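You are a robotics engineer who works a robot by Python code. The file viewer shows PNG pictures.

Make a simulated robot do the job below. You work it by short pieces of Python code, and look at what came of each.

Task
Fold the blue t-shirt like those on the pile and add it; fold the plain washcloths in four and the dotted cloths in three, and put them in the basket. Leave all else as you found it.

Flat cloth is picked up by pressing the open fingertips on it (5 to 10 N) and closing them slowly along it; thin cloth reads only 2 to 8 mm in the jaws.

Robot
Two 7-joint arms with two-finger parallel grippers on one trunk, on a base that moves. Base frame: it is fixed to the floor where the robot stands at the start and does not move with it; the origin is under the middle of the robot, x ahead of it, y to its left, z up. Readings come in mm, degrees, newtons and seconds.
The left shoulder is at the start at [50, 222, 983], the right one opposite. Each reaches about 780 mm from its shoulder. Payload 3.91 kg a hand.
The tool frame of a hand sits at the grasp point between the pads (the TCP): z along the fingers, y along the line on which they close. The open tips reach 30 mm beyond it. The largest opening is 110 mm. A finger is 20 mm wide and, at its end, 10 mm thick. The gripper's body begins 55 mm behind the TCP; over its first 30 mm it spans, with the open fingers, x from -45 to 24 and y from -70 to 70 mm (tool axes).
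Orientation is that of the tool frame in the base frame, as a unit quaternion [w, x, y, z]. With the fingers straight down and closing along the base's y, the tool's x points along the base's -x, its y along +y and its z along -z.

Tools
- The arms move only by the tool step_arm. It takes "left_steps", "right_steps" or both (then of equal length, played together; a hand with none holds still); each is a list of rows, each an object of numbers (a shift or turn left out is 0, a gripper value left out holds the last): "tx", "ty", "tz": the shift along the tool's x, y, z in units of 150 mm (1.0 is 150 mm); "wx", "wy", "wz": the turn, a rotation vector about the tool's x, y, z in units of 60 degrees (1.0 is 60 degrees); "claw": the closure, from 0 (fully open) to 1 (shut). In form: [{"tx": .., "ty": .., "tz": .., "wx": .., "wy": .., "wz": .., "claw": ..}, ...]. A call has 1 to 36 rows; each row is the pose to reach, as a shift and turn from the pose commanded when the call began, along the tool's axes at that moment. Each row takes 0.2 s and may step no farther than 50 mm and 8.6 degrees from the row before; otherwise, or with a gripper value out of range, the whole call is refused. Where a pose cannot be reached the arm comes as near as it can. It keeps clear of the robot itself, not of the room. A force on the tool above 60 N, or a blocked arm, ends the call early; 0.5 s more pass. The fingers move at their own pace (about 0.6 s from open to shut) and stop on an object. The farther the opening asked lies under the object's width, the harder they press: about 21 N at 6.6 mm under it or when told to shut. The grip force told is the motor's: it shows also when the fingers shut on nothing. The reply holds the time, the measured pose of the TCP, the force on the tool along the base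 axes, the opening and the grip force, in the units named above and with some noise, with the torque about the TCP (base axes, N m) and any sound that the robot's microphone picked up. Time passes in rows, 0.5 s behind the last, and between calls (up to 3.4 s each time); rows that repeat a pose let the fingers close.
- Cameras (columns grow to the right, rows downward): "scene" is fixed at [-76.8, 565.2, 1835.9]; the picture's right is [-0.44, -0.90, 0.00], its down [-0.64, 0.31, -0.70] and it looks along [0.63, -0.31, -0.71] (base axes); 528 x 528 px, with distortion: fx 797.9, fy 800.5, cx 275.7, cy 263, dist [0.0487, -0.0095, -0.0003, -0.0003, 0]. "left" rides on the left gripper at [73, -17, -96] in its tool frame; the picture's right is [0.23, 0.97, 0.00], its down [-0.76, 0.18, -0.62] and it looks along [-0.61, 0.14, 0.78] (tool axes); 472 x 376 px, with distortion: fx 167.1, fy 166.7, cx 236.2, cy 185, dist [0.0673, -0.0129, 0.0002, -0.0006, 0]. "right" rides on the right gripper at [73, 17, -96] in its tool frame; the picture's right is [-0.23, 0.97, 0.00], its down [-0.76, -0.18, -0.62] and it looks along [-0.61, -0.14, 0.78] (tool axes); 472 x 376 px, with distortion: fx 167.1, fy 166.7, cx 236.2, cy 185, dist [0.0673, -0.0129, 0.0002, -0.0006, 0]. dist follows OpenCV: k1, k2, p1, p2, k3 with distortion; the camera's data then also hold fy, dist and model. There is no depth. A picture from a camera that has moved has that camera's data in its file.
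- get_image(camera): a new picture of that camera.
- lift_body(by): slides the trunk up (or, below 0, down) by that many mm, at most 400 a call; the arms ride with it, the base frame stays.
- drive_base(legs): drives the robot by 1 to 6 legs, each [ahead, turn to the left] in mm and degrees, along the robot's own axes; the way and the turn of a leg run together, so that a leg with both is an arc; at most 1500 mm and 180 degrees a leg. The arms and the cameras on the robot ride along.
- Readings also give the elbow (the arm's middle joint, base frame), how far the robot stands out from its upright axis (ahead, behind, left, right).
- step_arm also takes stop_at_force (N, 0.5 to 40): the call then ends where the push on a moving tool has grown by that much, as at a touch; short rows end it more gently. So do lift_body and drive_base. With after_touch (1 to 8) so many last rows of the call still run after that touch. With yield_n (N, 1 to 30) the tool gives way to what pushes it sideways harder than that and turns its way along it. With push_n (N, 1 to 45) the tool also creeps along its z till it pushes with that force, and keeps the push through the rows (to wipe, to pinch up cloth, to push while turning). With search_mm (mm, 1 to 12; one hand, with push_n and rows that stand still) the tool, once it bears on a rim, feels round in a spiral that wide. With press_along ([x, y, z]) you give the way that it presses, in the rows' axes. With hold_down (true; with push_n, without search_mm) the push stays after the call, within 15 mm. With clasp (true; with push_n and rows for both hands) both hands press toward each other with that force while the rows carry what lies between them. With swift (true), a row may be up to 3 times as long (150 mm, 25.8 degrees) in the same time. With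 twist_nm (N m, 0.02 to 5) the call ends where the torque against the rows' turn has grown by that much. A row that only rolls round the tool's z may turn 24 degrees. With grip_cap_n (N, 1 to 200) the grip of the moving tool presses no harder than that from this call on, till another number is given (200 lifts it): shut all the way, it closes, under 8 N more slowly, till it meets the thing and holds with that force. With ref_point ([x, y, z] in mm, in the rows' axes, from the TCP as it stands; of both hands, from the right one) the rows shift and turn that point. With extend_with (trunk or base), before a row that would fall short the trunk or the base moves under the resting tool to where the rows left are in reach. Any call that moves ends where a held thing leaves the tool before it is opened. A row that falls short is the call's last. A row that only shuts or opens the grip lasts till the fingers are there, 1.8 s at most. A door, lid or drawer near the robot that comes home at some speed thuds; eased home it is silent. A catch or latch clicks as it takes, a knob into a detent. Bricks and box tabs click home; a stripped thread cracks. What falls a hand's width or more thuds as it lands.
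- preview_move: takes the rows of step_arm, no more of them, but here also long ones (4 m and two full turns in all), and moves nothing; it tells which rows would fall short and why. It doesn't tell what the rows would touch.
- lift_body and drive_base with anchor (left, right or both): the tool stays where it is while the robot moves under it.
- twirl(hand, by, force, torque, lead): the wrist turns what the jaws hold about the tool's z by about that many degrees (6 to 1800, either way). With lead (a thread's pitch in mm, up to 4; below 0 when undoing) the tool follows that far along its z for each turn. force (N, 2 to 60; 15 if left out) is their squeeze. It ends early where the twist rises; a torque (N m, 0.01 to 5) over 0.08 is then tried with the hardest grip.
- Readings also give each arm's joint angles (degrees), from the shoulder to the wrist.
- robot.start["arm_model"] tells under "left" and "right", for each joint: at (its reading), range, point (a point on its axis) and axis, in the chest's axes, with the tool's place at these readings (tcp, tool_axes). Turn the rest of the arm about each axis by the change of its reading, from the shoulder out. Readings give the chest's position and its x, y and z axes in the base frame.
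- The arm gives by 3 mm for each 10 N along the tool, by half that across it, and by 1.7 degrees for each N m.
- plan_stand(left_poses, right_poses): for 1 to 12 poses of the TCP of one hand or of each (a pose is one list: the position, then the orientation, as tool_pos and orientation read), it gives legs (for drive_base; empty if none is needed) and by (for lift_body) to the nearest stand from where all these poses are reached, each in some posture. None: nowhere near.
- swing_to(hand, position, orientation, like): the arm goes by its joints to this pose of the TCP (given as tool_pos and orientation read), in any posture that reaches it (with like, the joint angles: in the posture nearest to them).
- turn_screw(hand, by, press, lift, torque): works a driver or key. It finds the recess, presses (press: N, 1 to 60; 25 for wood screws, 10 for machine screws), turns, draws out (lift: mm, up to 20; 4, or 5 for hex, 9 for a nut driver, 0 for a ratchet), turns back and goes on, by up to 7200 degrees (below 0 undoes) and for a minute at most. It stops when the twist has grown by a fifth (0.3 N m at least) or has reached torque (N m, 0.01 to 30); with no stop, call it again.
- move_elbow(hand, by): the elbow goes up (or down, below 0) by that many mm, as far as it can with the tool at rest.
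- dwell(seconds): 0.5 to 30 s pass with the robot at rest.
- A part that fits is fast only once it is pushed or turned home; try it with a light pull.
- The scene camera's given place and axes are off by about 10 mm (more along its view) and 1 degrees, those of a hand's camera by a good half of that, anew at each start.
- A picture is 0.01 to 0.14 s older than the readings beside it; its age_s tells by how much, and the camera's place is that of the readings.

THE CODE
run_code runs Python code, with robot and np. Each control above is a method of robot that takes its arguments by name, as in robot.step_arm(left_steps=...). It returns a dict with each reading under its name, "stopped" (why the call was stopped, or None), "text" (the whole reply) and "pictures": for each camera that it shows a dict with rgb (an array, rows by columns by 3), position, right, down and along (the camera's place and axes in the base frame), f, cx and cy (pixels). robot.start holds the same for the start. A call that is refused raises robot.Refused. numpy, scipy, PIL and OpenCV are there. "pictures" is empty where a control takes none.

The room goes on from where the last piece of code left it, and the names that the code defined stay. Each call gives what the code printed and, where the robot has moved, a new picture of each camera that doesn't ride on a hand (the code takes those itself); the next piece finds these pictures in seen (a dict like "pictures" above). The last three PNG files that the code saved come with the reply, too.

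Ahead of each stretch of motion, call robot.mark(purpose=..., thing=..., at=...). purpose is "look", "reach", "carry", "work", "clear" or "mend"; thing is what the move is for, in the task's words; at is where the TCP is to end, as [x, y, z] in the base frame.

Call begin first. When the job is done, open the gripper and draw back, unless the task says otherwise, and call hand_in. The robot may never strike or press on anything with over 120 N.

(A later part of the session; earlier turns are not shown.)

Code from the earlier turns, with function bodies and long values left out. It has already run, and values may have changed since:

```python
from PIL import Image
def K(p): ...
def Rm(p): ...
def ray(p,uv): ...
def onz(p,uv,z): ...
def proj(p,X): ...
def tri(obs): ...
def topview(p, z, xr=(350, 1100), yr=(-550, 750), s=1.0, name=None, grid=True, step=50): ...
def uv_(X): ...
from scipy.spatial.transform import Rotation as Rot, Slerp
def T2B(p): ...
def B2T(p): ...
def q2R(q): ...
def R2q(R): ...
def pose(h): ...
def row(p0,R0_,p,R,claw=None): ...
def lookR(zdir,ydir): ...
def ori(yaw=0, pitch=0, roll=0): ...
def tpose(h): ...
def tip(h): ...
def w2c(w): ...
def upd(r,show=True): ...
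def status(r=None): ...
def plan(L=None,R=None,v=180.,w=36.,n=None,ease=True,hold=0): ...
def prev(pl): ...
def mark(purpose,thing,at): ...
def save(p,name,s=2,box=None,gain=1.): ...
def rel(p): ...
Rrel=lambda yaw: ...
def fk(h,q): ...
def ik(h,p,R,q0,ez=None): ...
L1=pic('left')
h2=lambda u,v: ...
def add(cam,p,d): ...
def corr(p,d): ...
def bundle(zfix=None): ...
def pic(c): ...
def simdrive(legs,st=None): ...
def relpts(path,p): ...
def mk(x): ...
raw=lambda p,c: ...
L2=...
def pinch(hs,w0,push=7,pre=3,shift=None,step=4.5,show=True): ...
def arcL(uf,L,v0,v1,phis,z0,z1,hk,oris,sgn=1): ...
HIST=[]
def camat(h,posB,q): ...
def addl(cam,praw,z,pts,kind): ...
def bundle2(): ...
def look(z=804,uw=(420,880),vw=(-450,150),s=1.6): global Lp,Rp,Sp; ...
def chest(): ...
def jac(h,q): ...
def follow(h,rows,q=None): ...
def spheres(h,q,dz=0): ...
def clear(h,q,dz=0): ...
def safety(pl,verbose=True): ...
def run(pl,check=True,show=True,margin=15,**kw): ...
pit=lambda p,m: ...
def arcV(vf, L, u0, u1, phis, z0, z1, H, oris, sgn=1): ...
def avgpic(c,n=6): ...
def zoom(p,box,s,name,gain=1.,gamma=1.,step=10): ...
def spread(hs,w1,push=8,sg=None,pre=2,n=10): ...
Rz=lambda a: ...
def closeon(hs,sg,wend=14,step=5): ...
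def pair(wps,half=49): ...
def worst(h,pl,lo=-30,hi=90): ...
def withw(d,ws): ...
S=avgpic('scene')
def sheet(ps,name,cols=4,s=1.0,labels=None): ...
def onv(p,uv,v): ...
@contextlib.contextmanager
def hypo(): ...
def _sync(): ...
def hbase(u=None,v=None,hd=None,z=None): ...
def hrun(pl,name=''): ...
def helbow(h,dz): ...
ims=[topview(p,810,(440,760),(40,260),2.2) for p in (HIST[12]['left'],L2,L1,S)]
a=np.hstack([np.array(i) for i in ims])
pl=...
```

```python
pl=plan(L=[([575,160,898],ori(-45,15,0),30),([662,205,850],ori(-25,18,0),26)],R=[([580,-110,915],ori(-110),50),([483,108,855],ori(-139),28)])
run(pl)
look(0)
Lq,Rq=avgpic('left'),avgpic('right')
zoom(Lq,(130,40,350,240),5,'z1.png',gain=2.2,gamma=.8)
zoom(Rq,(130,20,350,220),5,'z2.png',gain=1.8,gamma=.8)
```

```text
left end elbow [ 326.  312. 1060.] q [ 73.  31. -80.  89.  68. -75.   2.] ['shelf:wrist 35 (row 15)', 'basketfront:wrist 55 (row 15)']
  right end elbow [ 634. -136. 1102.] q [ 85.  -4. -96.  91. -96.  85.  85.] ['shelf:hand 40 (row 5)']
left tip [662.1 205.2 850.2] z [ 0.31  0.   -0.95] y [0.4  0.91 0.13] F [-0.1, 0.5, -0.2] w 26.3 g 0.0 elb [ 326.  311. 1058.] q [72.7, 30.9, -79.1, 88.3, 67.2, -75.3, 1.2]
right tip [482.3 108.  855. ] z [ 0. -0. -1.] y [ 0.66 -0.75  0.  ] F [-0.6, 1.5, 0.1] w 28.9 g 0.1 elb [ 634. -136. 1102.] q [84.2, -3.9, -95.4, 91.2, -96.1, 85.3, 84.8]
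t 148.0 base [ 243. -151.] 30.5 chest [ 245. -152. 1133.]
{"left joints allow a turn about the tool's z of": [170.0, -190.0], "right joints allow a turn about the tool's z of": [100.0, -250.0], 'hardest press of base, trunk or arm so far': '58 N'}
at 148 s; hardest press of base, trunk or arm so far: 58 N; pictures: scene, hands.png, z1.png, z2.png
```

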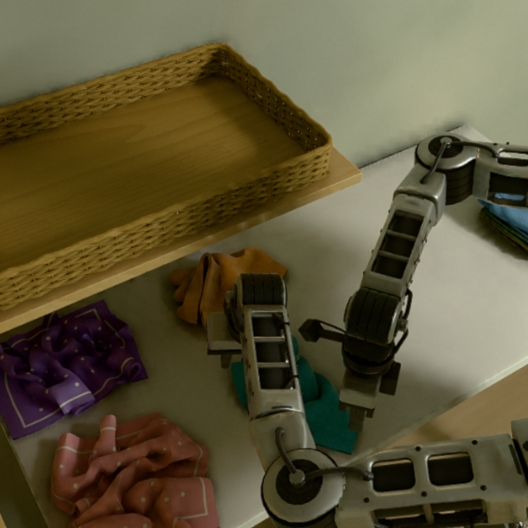

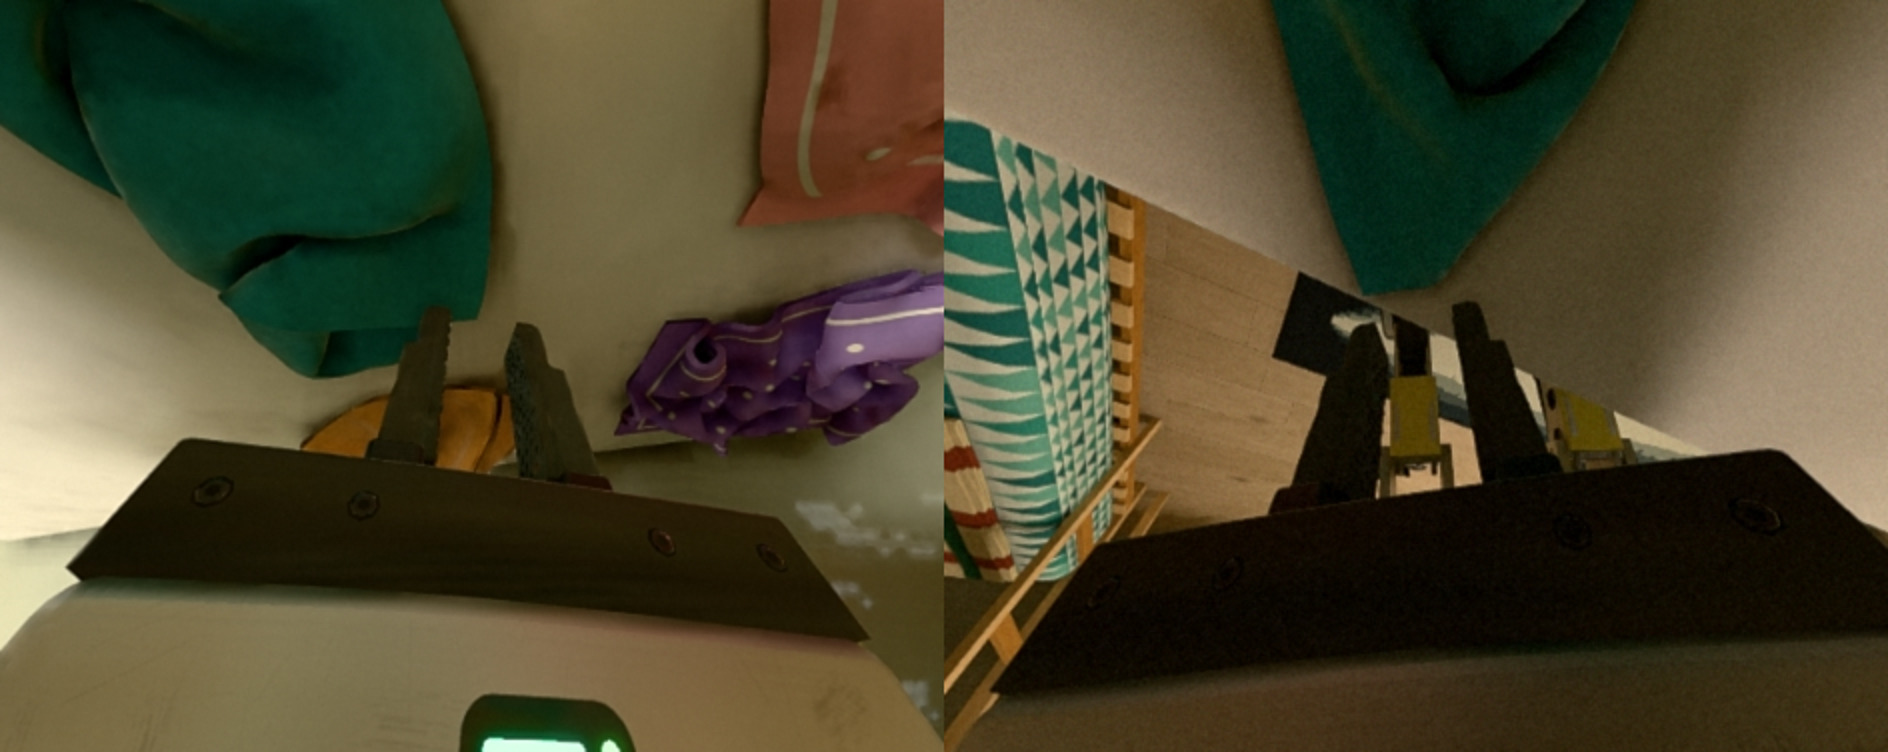

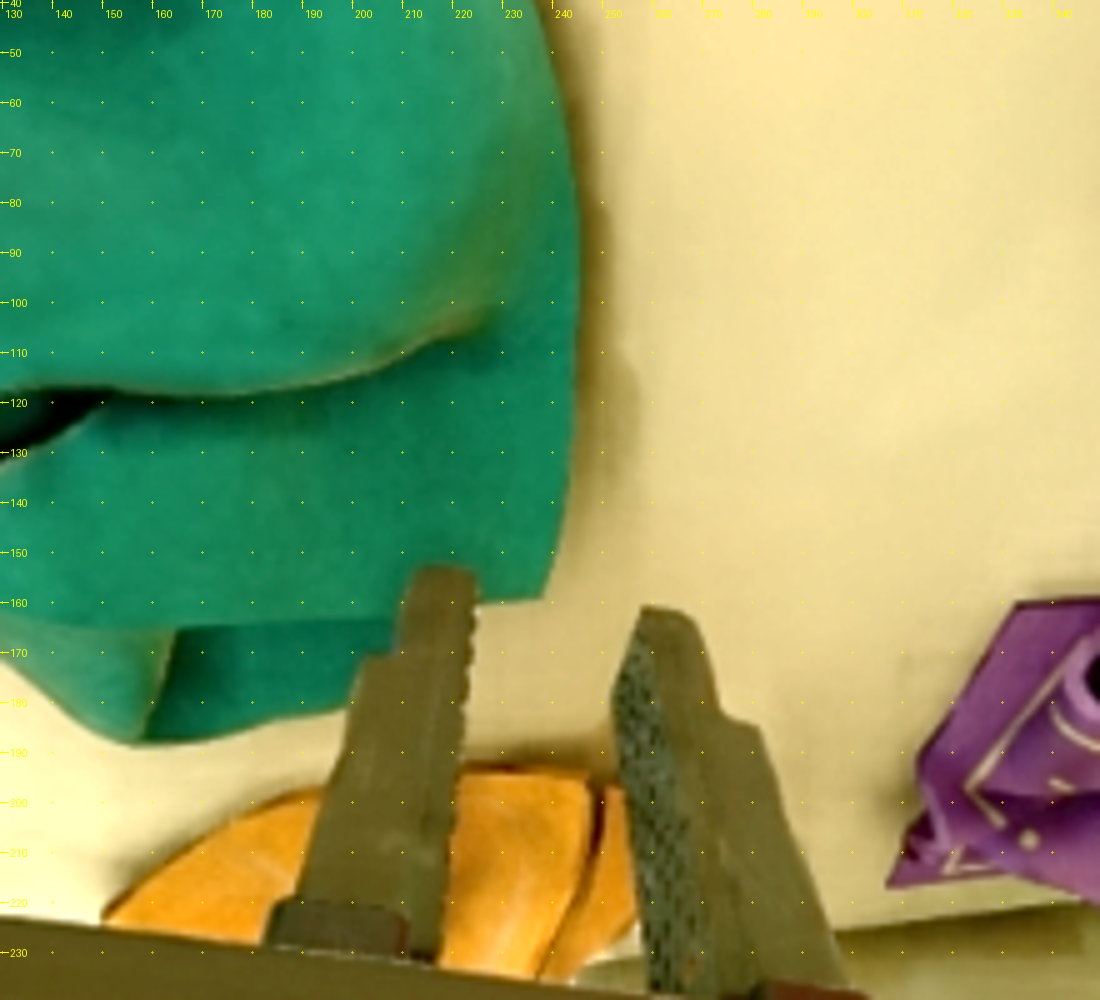

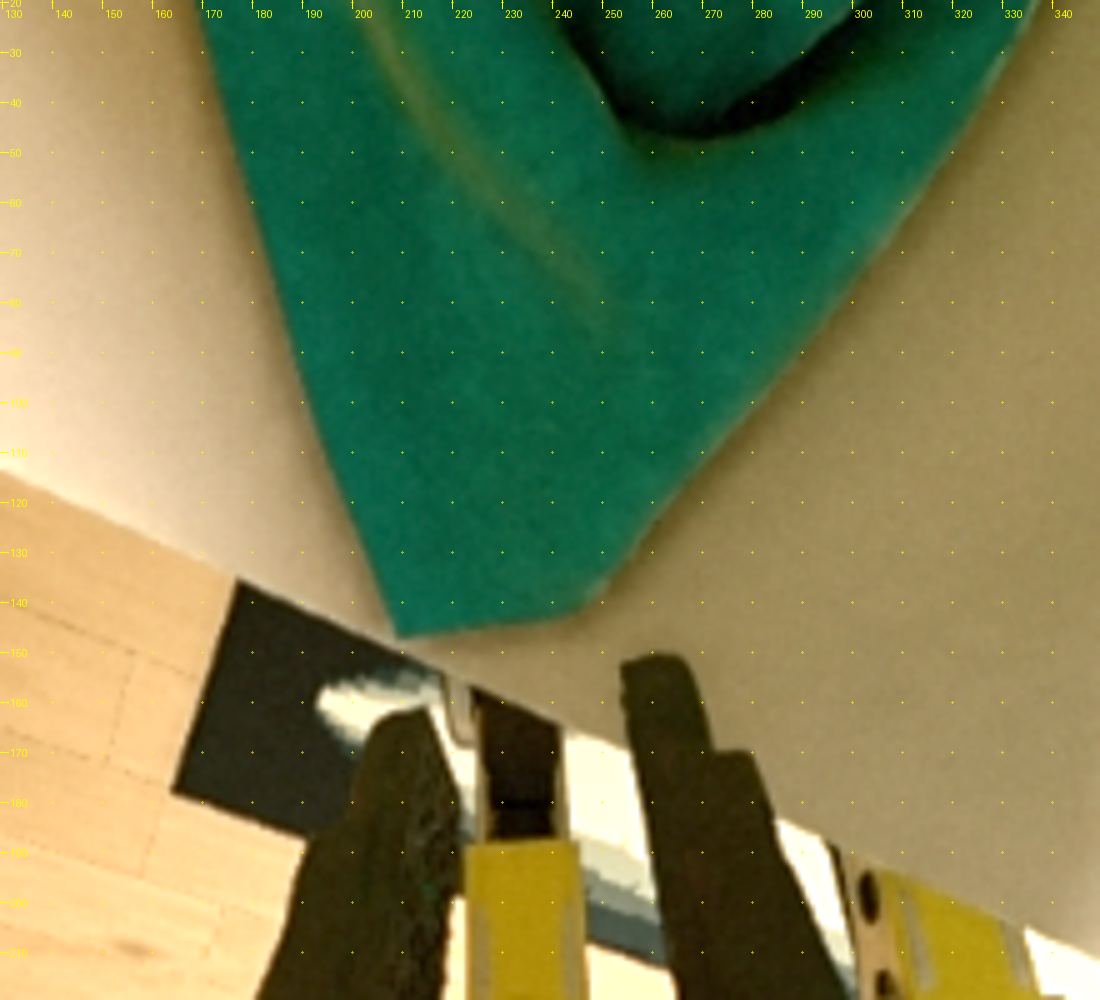

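```python
H12=HIST[12]['left']
print('B',tri([(Lq,(238,159)),(H12,(300,171)),(S,(230.8,363))]), tri([(Lq,(238,159)),(S,(230.8,363))]))
print('A',tri([(Rq,(209,147)),(H12,(134,92.5)),(S,(350.5,454)),(L2,(364.5,125.5))]))
for z in (810,817):
    print(z,[onz(Lq,uv,z).round(0)[:2] for uv in [(238,159),(243,135),(245,90),(224,160.5),(208,163)]])
print([onz(Rq,uv,805).round(0)[:2] for uv in [(209,147),(200,122),(190,95),(225,145),(245,142)]])
a=np.hstack([np.array(topview(Lq,814,(600,740),(130,250),6,step=10)),np.array(topview(Rq,805,(440,580),(70,190),6,step=10))]); Image.fromarray((np.clip(a/255*1.8,0,1)**.85*255).astype(np.uint8)).save('z3.png')
```

```text
B (array([688.5, 198.7, 817.5]), [np.float64(0.3), np.float64(0.9), np.float64(0.6)]) (array([689.3, 198.6, 817.2]), [np.float64(0.0), np.float64(0.0)])
A (array([461.9, 130.6, 807. ]), [np.float64(0.3), np.float64(1.8), np.float64(1.2), np.float64(0.6)])
810 [array([697., 198.]), array([665., 209.]), array([623., 218.]), array([695., 181.]), array([694., 162.])]
817 [array([690., 199.]), array([659., 210.]), array([619., 218.]), array([688., 183.]), array([687., 165.])]
[array([461., 131.]), array([481., 148.]), array([499., 163.]), array([471., 116.]), array([484.,  99.])]
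at 148 s; hardest press of base, trunk or arm so far: 58 N; pictures: z3.png
```

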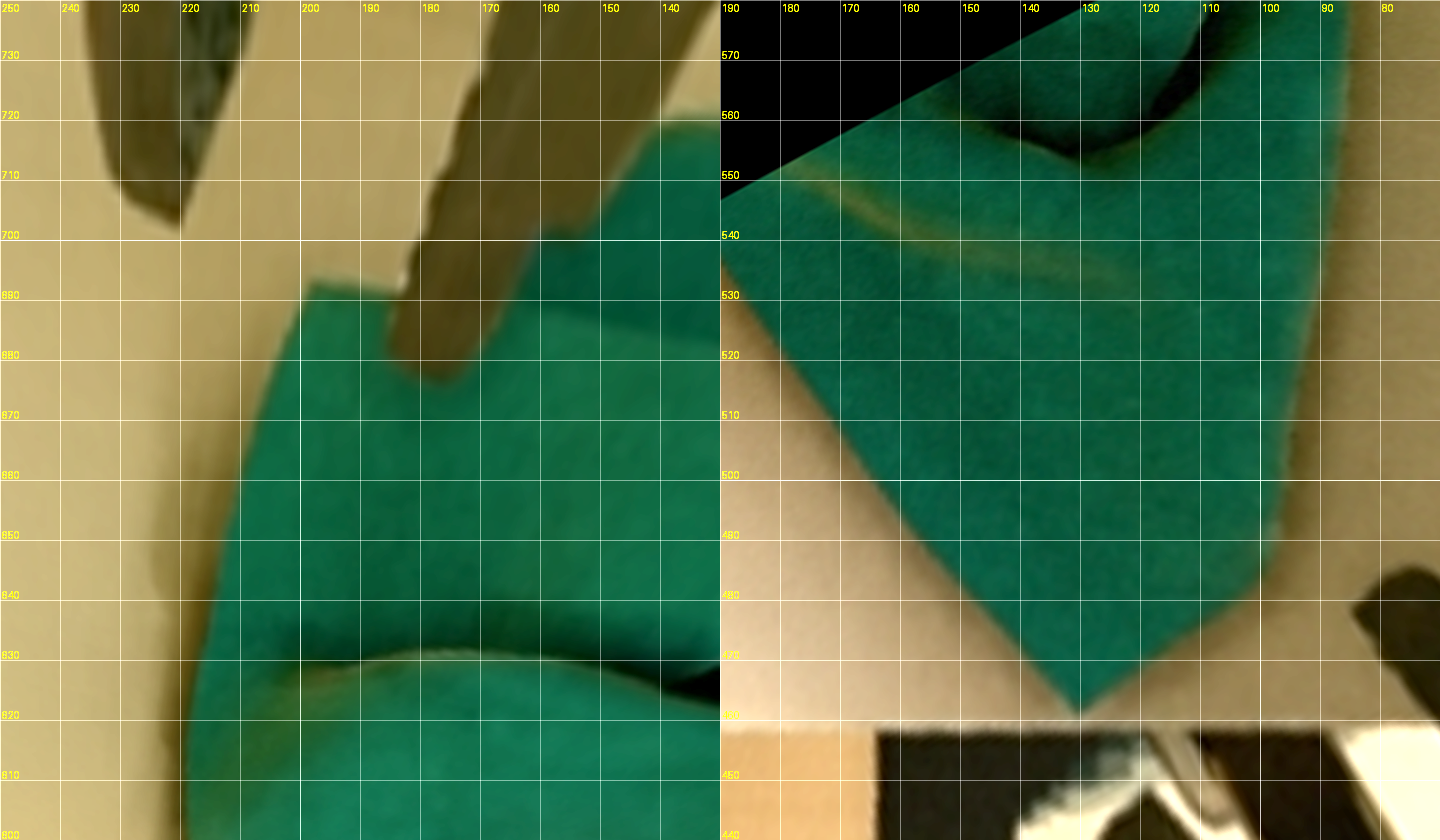

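```python
def strad(P,inward,yaw,tilt=7,z=805):
    a=np.radians(inward); return [P[0],P[1],z],ori(yaw,tilt*np.cos(a),tilt*np.sin(a))
pB,oB=strad((671.3,192),248.5,-21,7,806); pA,oA=strad((480.9,130.8),-50,-139.5,7,805.3)
pl=plan(L=[([670,197,828],ori(-22,3,-4),32),(pB,oB,32)],R=[([480,131,826],oA,32),(pA,oA,32)],v=90)
run(pl,margin=10)
look(0)
```

```text
left end elbow [ 396.  249. 1053.] q [ 73.  13. -80.  54.  80. -87. -11.] ['shelf:wrist 4 (row 3)', 'basketfront:wrist 26 (row 3)']
  right end elbow [ 595.  -99. 1082.] q [  80.  -14. -102.   76.  -98.   86.   81.] ['shelf:elbow 44 (row 3)']
Traceback (most recent call last):
  File "code87", line 5, in <module>
    run(pl,margin=10)
    ~~~^^^^^^^^^^^^^^
  File "code29", line 48, in run
    if w<margin: raise Exception('too near %.0f'%w)
                 ^^^^^^^^^^^^^^^^^^^^^^^^^^^^^^^^^^
Exception: too near 4
at 148 s; hardest press of base, trunk or arm so far: 58 N; pictures: none, as the robot has not moved
```

```python
pB,oB=strad((671.3,192),248.5,-21,7,806); oB=ori(-21,-1.5,-6.8)
pl=plan(L=[([670,195,822],ori(-22,13,-4),32),([671,192.5,810],ori(-21,6,-6),32),(pB,oB,32)],R=[([481,128,834],ori(-139.5,3,-4),32),([481,130.5,818],oA,32),(pA,oA,32)],v=90)
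run(pl,margin=10)
look(0)
```

```text
left end elbow [ 392.  253. 1052.] q [ 73.  14. -80.  56.  80. -86. -11.] ['shelf:wrist 25 (row 4)', 'basketfront:wrist 46 (row 5)']
  right end elbow [ 595.  -99. 1082.] q [  80.  -14. -101.   76.  -98.   86.   81.] ['shelf:elbow 44 (row 3)']
left tip [671.2 192.1 806.6] z [-0.02 -0.12 -0.99] y [ 0.36  0.92 -0.12] F [-0.6, 2.9, 2.8] w 33.1 g 0.1 elb [ 391.  253. 1050.] q [72.7, 14.1, -78.9, 56.2, 79.5, -86.4, -11.1]
right tip [481.2 131.2 805.2] z [ 0.08 -0.09 -0.99] y [ 0.65 -0.75  0.12] F [-1.1, 1.8, 1.5] w 31.9 g 0.0 elb [ 595.  -99. 1081.] q [80.2, -14.0, -101.5, 75.6, -98.0, 85.8, 81.1]
t 149.6 base [ 243. -151.] 30.5 chest [ 245. -152. 1133.]
{"left joints allow a turn about the tool's z of": [160.0, -180.0], "right joints allow a turn about the tool's z of": [90.0, -250.0], 'hardest press of base, trunk or arm so far': '58 N'}
at 150 s; hardest press of base, trunk or arm so far: 58 N; pictures: scene, hands.png
```

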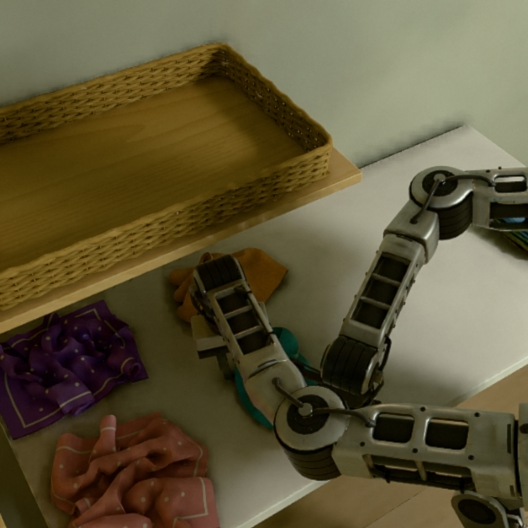

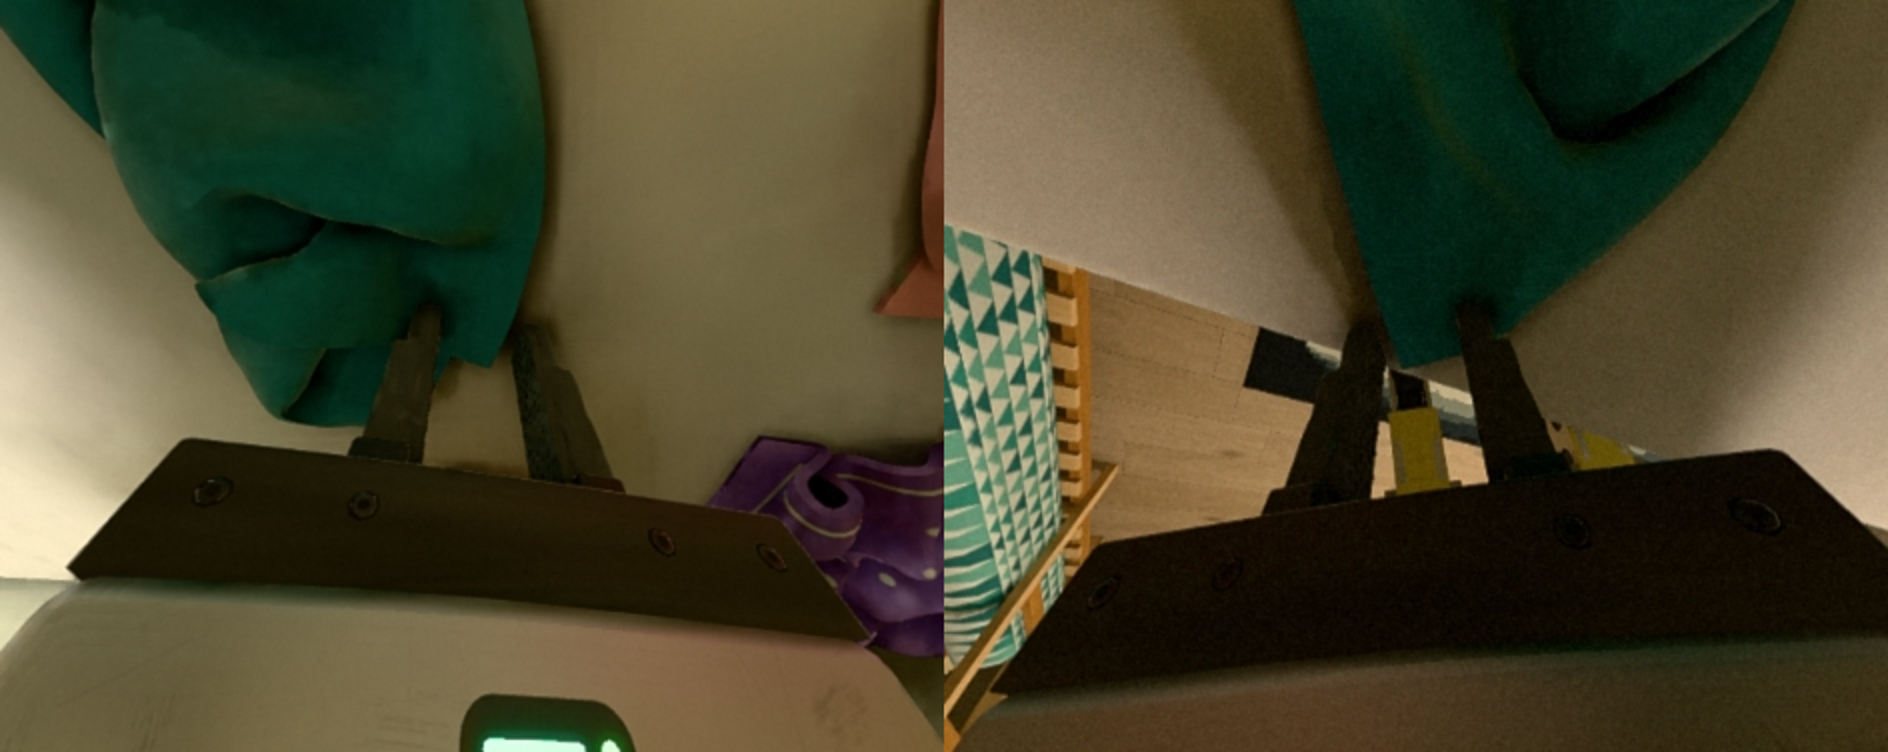

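```python
pinch(['left','right'],32,push=6,pre=2)
look(0)
```

```text
left tip [671.2 190.6 806. ] z [-0.03 -0.12 -0.99] y [ 0.36  0.92 -0.13] F [-0.5, 1.6, 5.7] w 4.3 g 20.3 elb [ 392.  252. 1049.] q [72.6, 13.8, -78.7, 55.7, 79.5, -86.5, -11.2]
right tip [481.7 129.9 802.5] z [ 0.07 -0.09 -0.99] y [ 0.65 -0.75  0.12] F [-0.4, 1.7, 6.0] w 4.5 g 20.9 elb [ 596. -101. 1080.] q [79.9, -13.6, -101.7, 75.8, -98.3, 85.3, 81.2]
t 153.4 base [ 243. -151.] 30.5 chest [ 244. -153. 1133.]
{"left joints allow a turn about the tool's z of": [160.0, -180.0], "right joints allow a turn about the tool's z of": [90.0, -250.0], 'hardest press of base, trunk or arm so far': '58 N'}
at 153 s; hardest press of base, trunk or arm so far: 58 N; pictures: scene, hands.png
```

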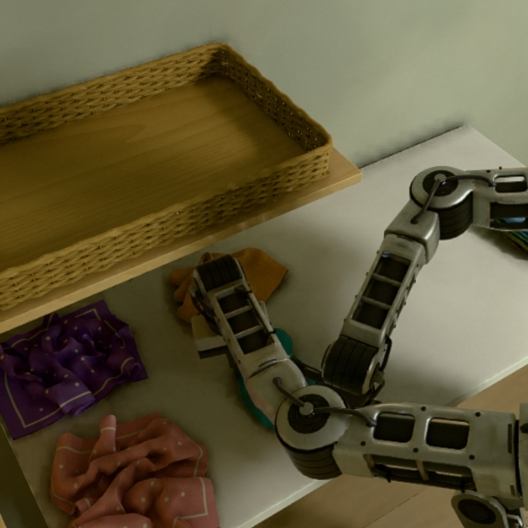

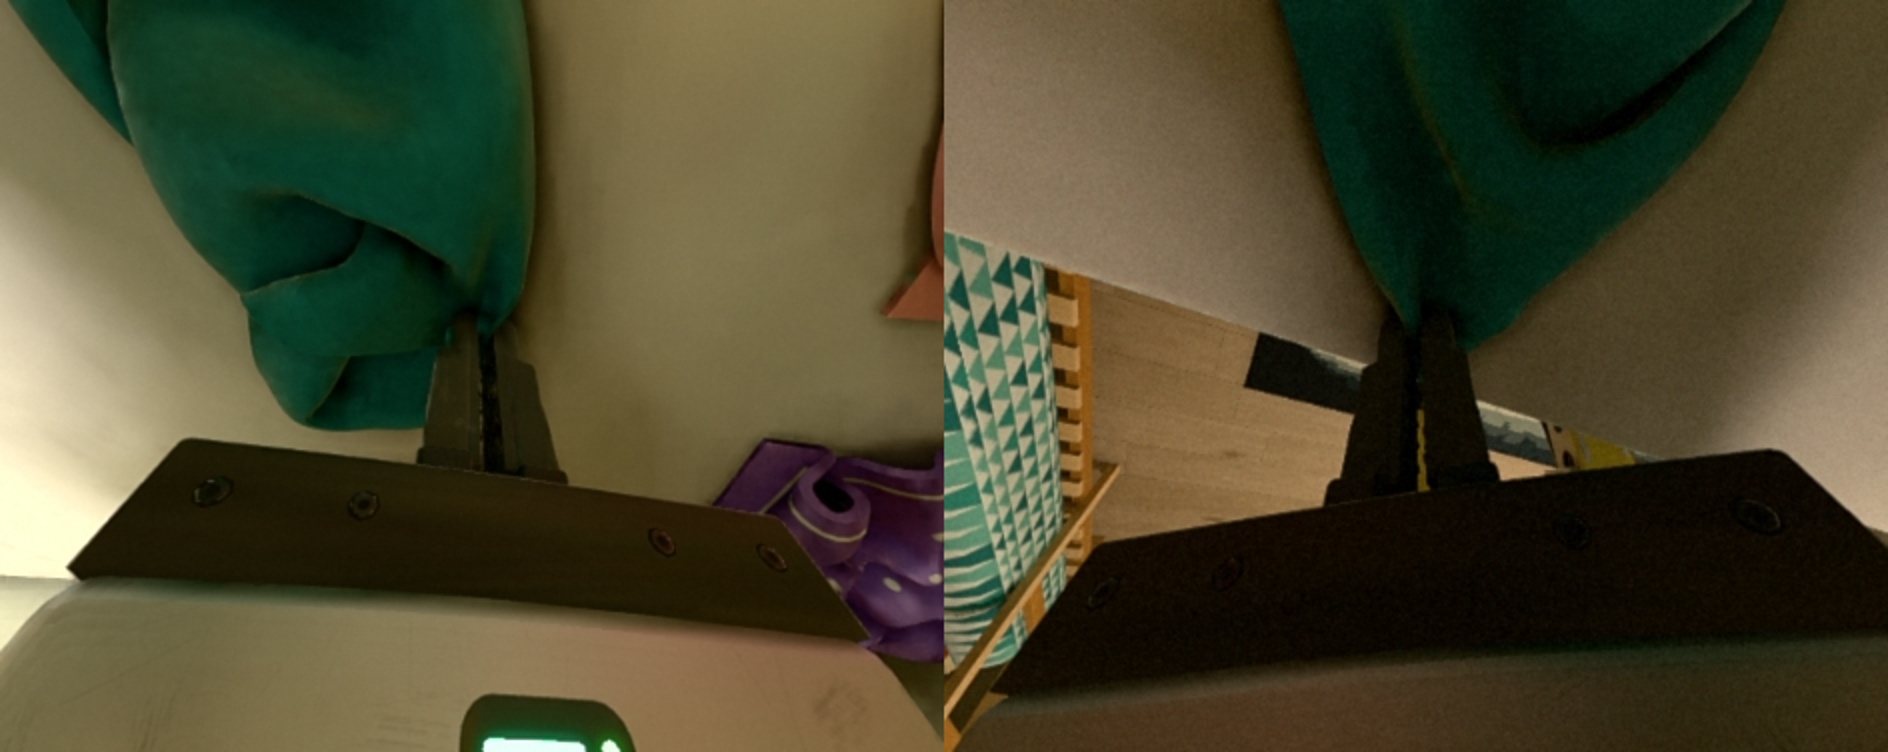

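```python
def two(mid,psi,half):
    b=Rz(psi).apply([1,0,0]); m=np.array(mid,float); return m+b*half,m-b*half
def tl(yaw,tilt,head): # fingers lean by tilt toward heading head
    a=np.radians(head); return Rot.from_rotvec(np.radians(tilt)*np.array([np.sin(a),-np.cos(a),0]))*ori(yaw)
print(tl(0,20,0).apply([0,0,1]).round(2),tl(0,20,90).apply([0,0,1]).round(2))
a2,b2=two((540,60,920),65,108);a3,b3=two((515,20,1005),100,111);a4,b4=two((508,3,1072),120.5,112)
pl=plan(L=[([652,182,818],ori(-12,10,-4)),([628,172,850],ori(8,14,0)),(a2,ori(48,10,0)),(a3,tl(85,10,20)),(a4,tl(105,10,30))],
        R=[([481,105,820],ori(-138,2,0)),([482,55,852],ori(-132,0,0)),(b2,ori(-113,0,0)),(b3,tl(-80,5,20)),(b4,tl(-60,10,30))],v=200,w=40)
safety(pl);prev(pl);print(worst('left',pl),worst('right',pl))
```

```text
[ 0.34  0.   -0.94] [ 0.    0.34 -0.94]
  left end elbow [ 285.  327. 1221.] q [ 110.   39.  -73.  129.  110. -102.  168.] ['shelf:wrist 24 (row 1)', 'basketfront:wrist 45 (row 1)']
  right end elbow [ 687. -344. 1211.] q [107.  38. -71. 129. -71. 105.   5.] ['shelf:elbow 48 (row 1)']
rows 18 | every row is in reach
[21, 21, 33, 39, 49, 51, 51, 55, 62, 53, 52, 62, 77, 101, 121, 140, 165, 173] [41, 44, 49, 50, 57, 68, 77, 88, 96, 104, 111, 107, 101, 93, 87, 86, 90, 93]
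at 153 s; hardest press of base, trunk or arm so far: 58 N; pictures: scene
```

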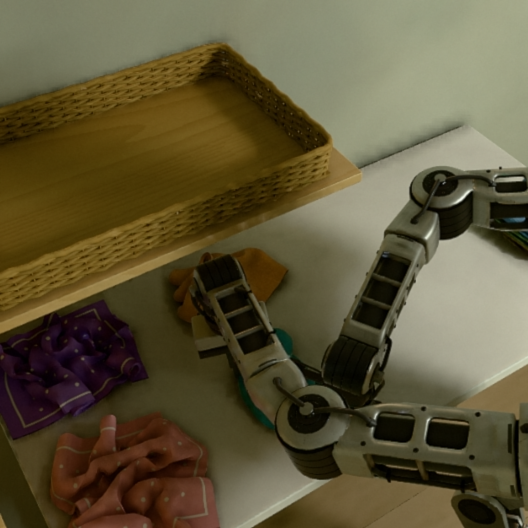

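```python
pl=plan(L=[([652,182,818],ori(-12,10,-4)),([628,172,850],ori(8,14,0)),(a2,ori(48,10,0)),(a3,tl(82,10,20)),(a4,tl(99,10,30))],
        R=[([481,105,820],ori(-138,2,0)),([482,55,852],ori(-132,0,0)),(b2,ori(-113,0,0)),(b3,tl(-80,5,20)),(b4,tl(-60,10,30))],v=200,w=40)
mark('carry','teal washcloth',[508,3,1100])
run(pl,margin=10)
look(0)
zoom(Sp,(228,228,528,528),3.5,'z1.png',gain=1.8,gamma=.85,step=50)
```

```text
left end elbow [ 315.  324. 1173.] q [  97.   34.  -60.  129.  106. -113.  166.] ['shelf:wrist 24 (row 1)', 'basketfront:wrist 45 (row 1)']
  right end elbow [ 687. -344. 1211.] q [107.  38. -71. 129. -71. 105.   5.] ['shelf:elbow 48 (row 1)']
left tip [ 449.7   98.8 1067.2] z [ 0.15  0.09 -0.98] y [-0.97 -0.15 -0.17] F [0.3, 3.2, -0.8] w 4.2 g 21.0 elb [ 276.  327. 1236.] q [114.3, 39.8, -78.8, 130.0, 111.4, -98.2, 161.5]
right tip [ 564.2  -92.5 1071. ] z [ 0.15  0.08 -0.98] y [0.85 0.49 0.17] F [-1.6, 0.8, -0.9] w 4.3 g 21.2 elb [ 682. -350. 1227.] q [111.4, 38.3, -75.4, 128.8, -69.2, 101.1, 4.3]
t 157.6 base [ 243. -151.] 30.5 chest [ 245. -152. 1133.]
{"left joints allow a turn about the tool's z of": [340.0, -10.0], "right joints allow a turn about the tool's z of": [200.0, -180.0], 'hardest press of base, trunk or arm so far': '58 N'}
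at 158 s; hardest press of base, trunk or arm so far: 58 N; pictures: scene, hands.png, z1.png
```

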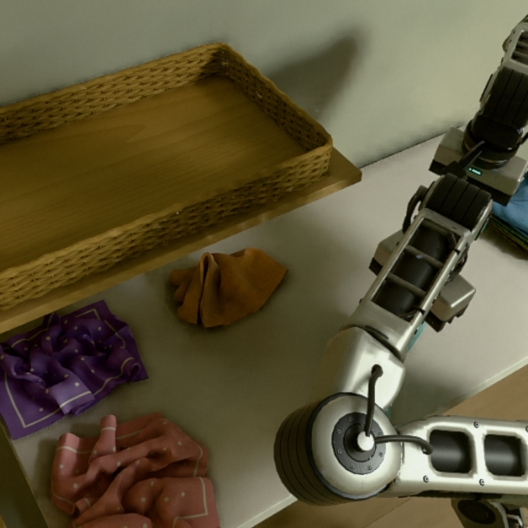

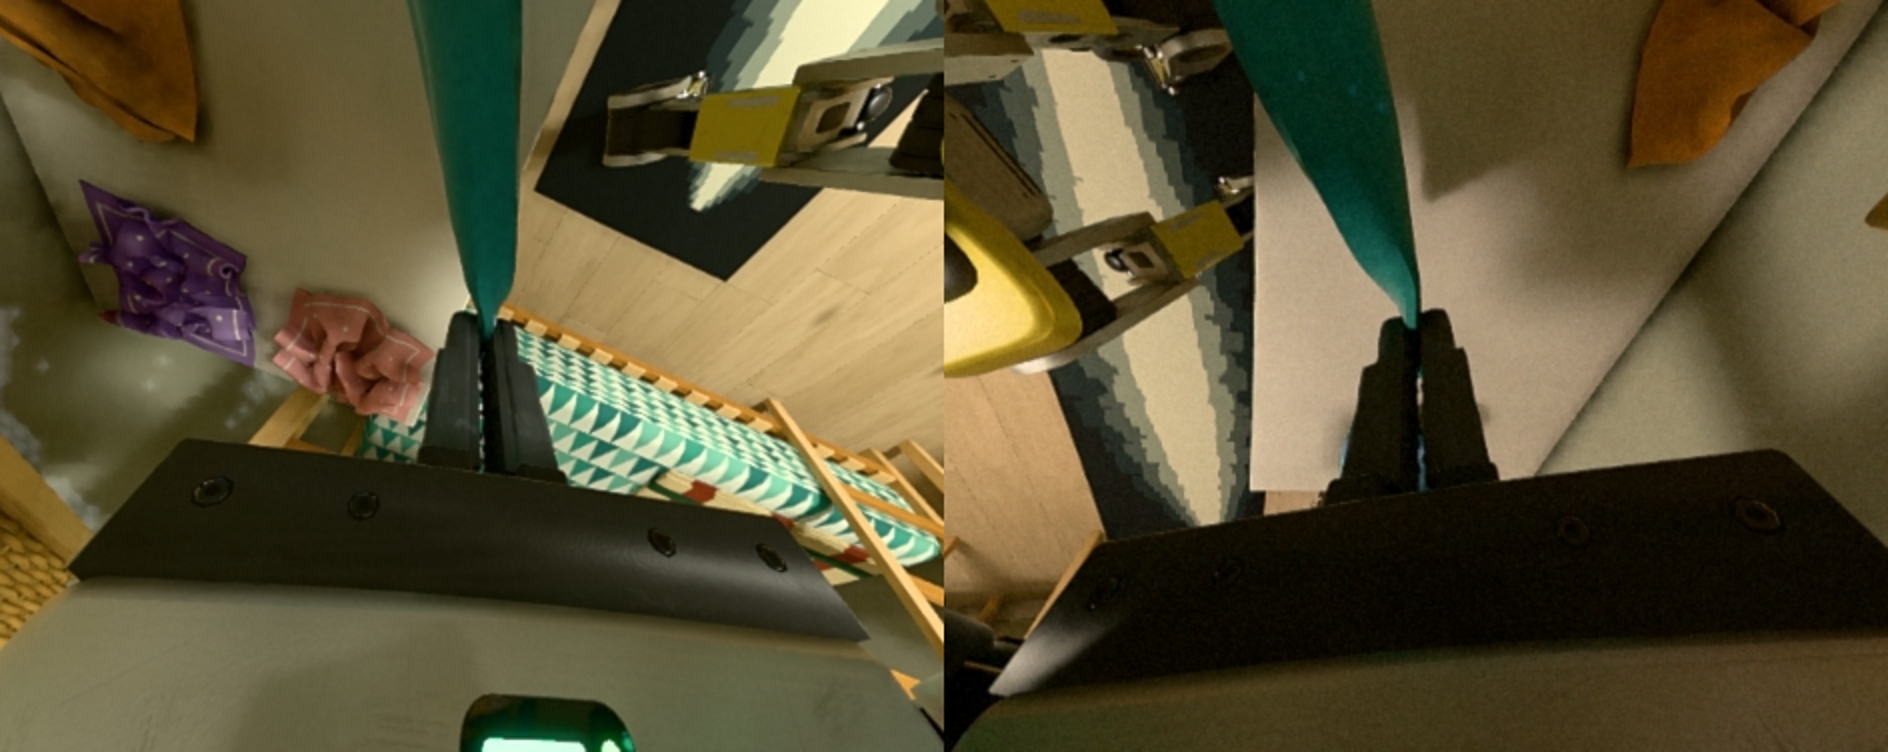

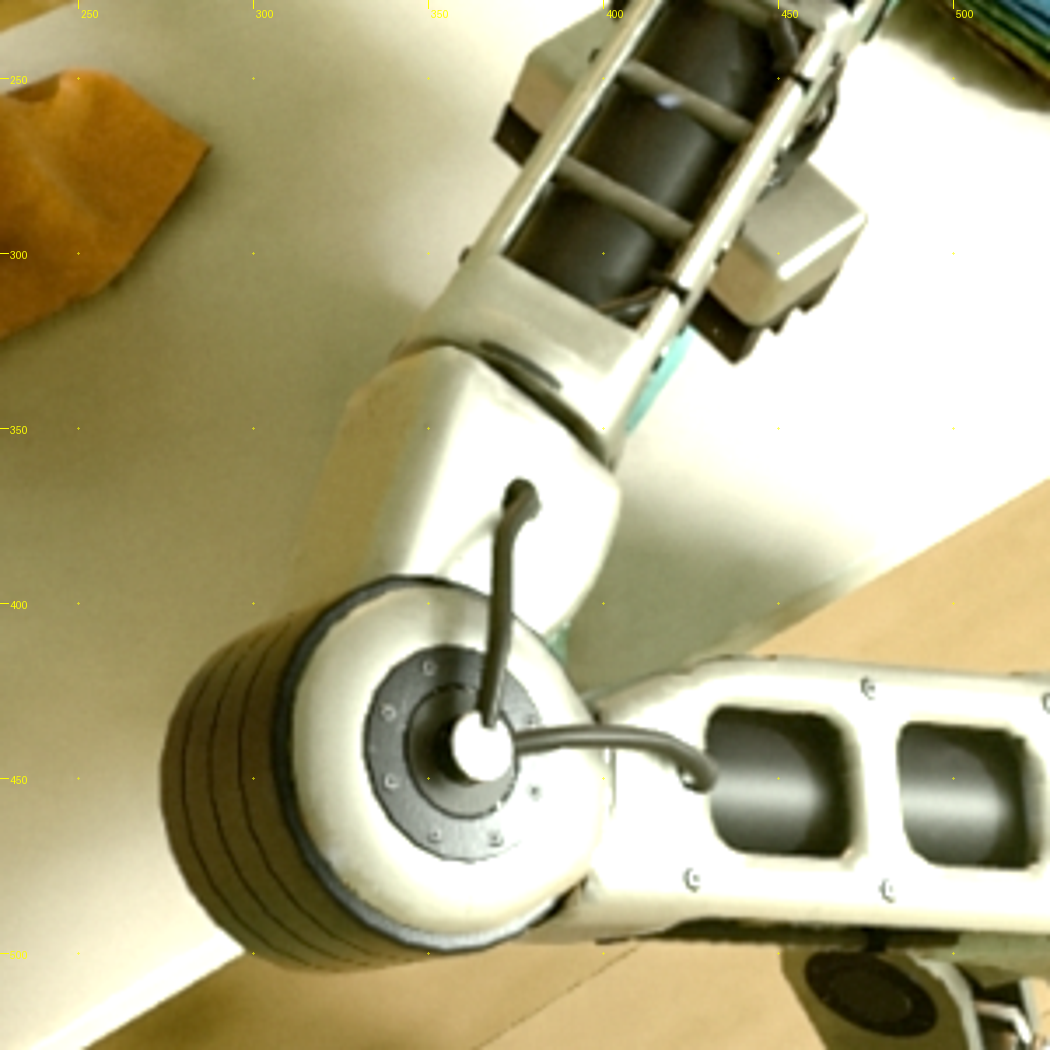

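```python
mark('carry','teal washcloth',[700,-200,943])
upd(robot.drive_base(legs=[[0,-30.5]]))
def edge(wps,half=112,yl=78,yr=-90):
    L=[];R=[]
    for m,pit in wps:
        a,b=two(m,90,half); L.append((a,tl(yl,pit,0))); R.append((b,tl(yr,pit,0)))
    return dict(L=L,R=R)
pl=plan(**edge([((552,-195,1048),10),((580,-203,1018),12),((640,-205,966),17),((698,-205,915),22)]),v=130)
safety(pl);prev(pl);print(worst('left',pl))
look(0)
```

```text
left tip [ 547.6  -37.2 1067. ] z [ 0.18  0.   -0.98] y [-0.92  0.36 -0.17] F [2.2, 2.6, -1.3] w 4.1 g 21.1 elb [ 511.  247. 1236.] q [114.3, 39.7, -78.8, 130.0, 111.3, -98.1, 161.7]
right tip [ 551.8 -260.6 1070.7] z [ 0.17 -0.   -0.98] y [0.98 0.   0.17] F [0.3, 1.1, 0.1] w 4.2 g 20.5 elb [ 525. -542. 1226.] q [111.2, 38.4, -75.3, 128.7, -69.3, 101.2, 3.9]
t 159.8 base [ 246. -156.] 0.6 chest [ 245. -152. 1133.]
{'hardest press of base, trunk or arm so far': '58 N'}
  left end elbow [ 552.  154. 1255.] q [ 117.   19. -123.  112.   83.  -59.  171.] ['shelf:fore 37 (row 11)', 'basketfront:fore 53 (row 11)']
  right end elbow [ 508. -585. 1127.] q [  88.   49.  -91.  121. -113.   82.  -16.] []
rows 11 | every row is in reach
[87, 87, 86, 69, 59, 47, 41, 42, 44, 41, 37]
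at 160 s; hardest press of base, trunk or arm so far: 58 N; pictures: scene, hands.png
```

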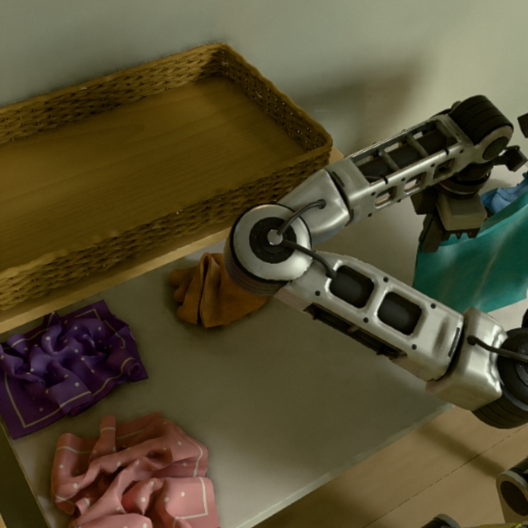

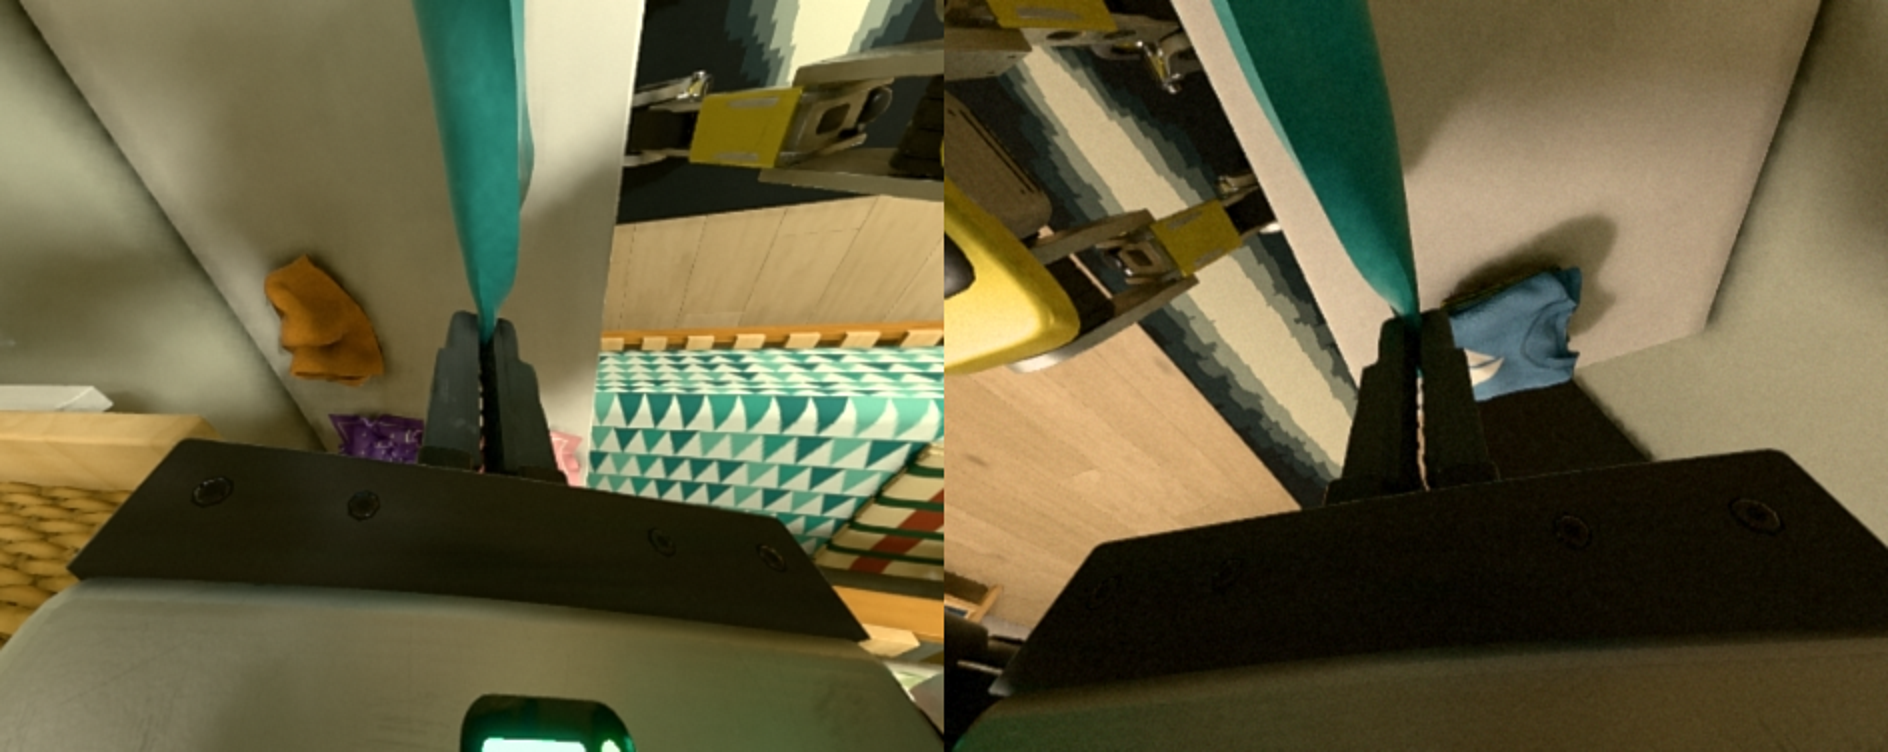

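```python
S1=avgpic('scene')
zoom(S1,(390,190,528,330),7,'z1.png',gain=1.3,gamma=.9)
for X in [(548,-20,1067),(548,-20,950),(548,-20,835),(548,-20,801),(550,-280,835),(550,-150,835)]: print(X,proj(S1,np.array([X],float)).round(0))
```

```text
(548, -20, 1067) [[416. 251.]]
(548, -20, 950) [[406. 308.]]
(548, -20, 835) [[397. 357.]]
(548, -20, 801) [[394. 370.]]
(550, -280, 835) [[517. 291.]]
(550, -150, 835) [[458. 322.]]
at 162 s; hardest press of base, trunk or arm so far: 58 N; pictures: z1.png
```

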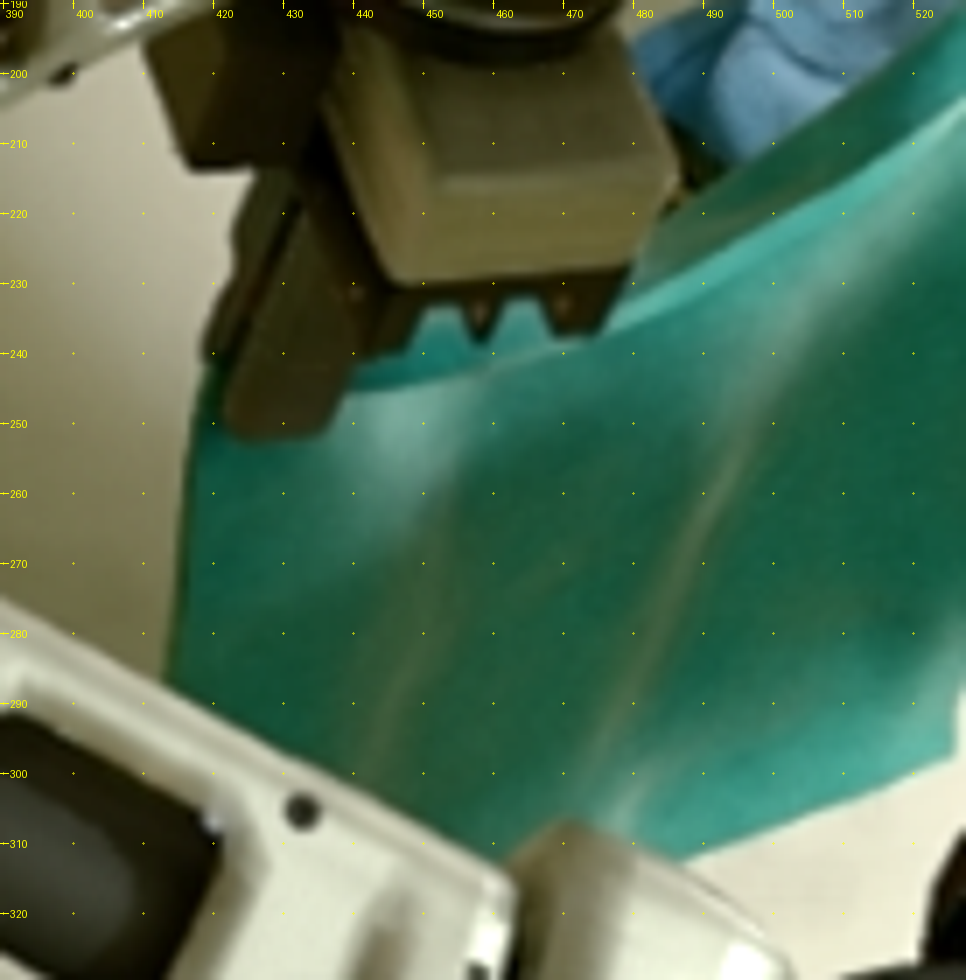

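```python
for z in (803,820,835,850): print(z,[onz(S1,uv,z).round(0) for uv in [(526,297.5),(487,313)]])
Lq,Rq=avgpic('left'),avgpic('right')
zoom(Lq,(190,0,300,180),5,'z1.png',gain=1.3); zoom(Rq,(100,0,260,180),5,'z2.png',gain=1.3)
for X in [(535,-20,803),(520,-20,803),(548,-20,835),(520,-20,835)]: print(X,proj(Lq,np.array([X],float)).round(0))
for X in [(535,-280,803),(520,-280,803),(548,-280,835),(520,-280,835)]: print(X,proj(Rq,np.array([X],float)).round(0))
```

```text
803 [array([ 548., -309.,  803.]), array([ 557., -228.,  803.])]
820 [array([ 538., -295.,  820.]), array([ 548., -215.,  820.])]
835 [array([ 530., -282.,  835.]), array([ 540., -203.,  835.])]
850 [array([ 522., -269.,  850.]), array([ 532., -191.,  850.])]
(535, -20, 803) [[268. 103.]]
(520, -20, 803) [[276. 102.]]
(548, -20, 835) [[261. 108.]]
(520, -20, 835) [[276. 107.]]
(535, -280, 803) [[210. 114.]]
(520, -280, 803) [[203. 116.]]
(548, -280, 835) [[217. 116.]]
(520, -280, 835) [[203. 120.]]
at 162 s; hardest press of base, trunk or arm so far: 58 N; pictures: z1.png, z2.png
```

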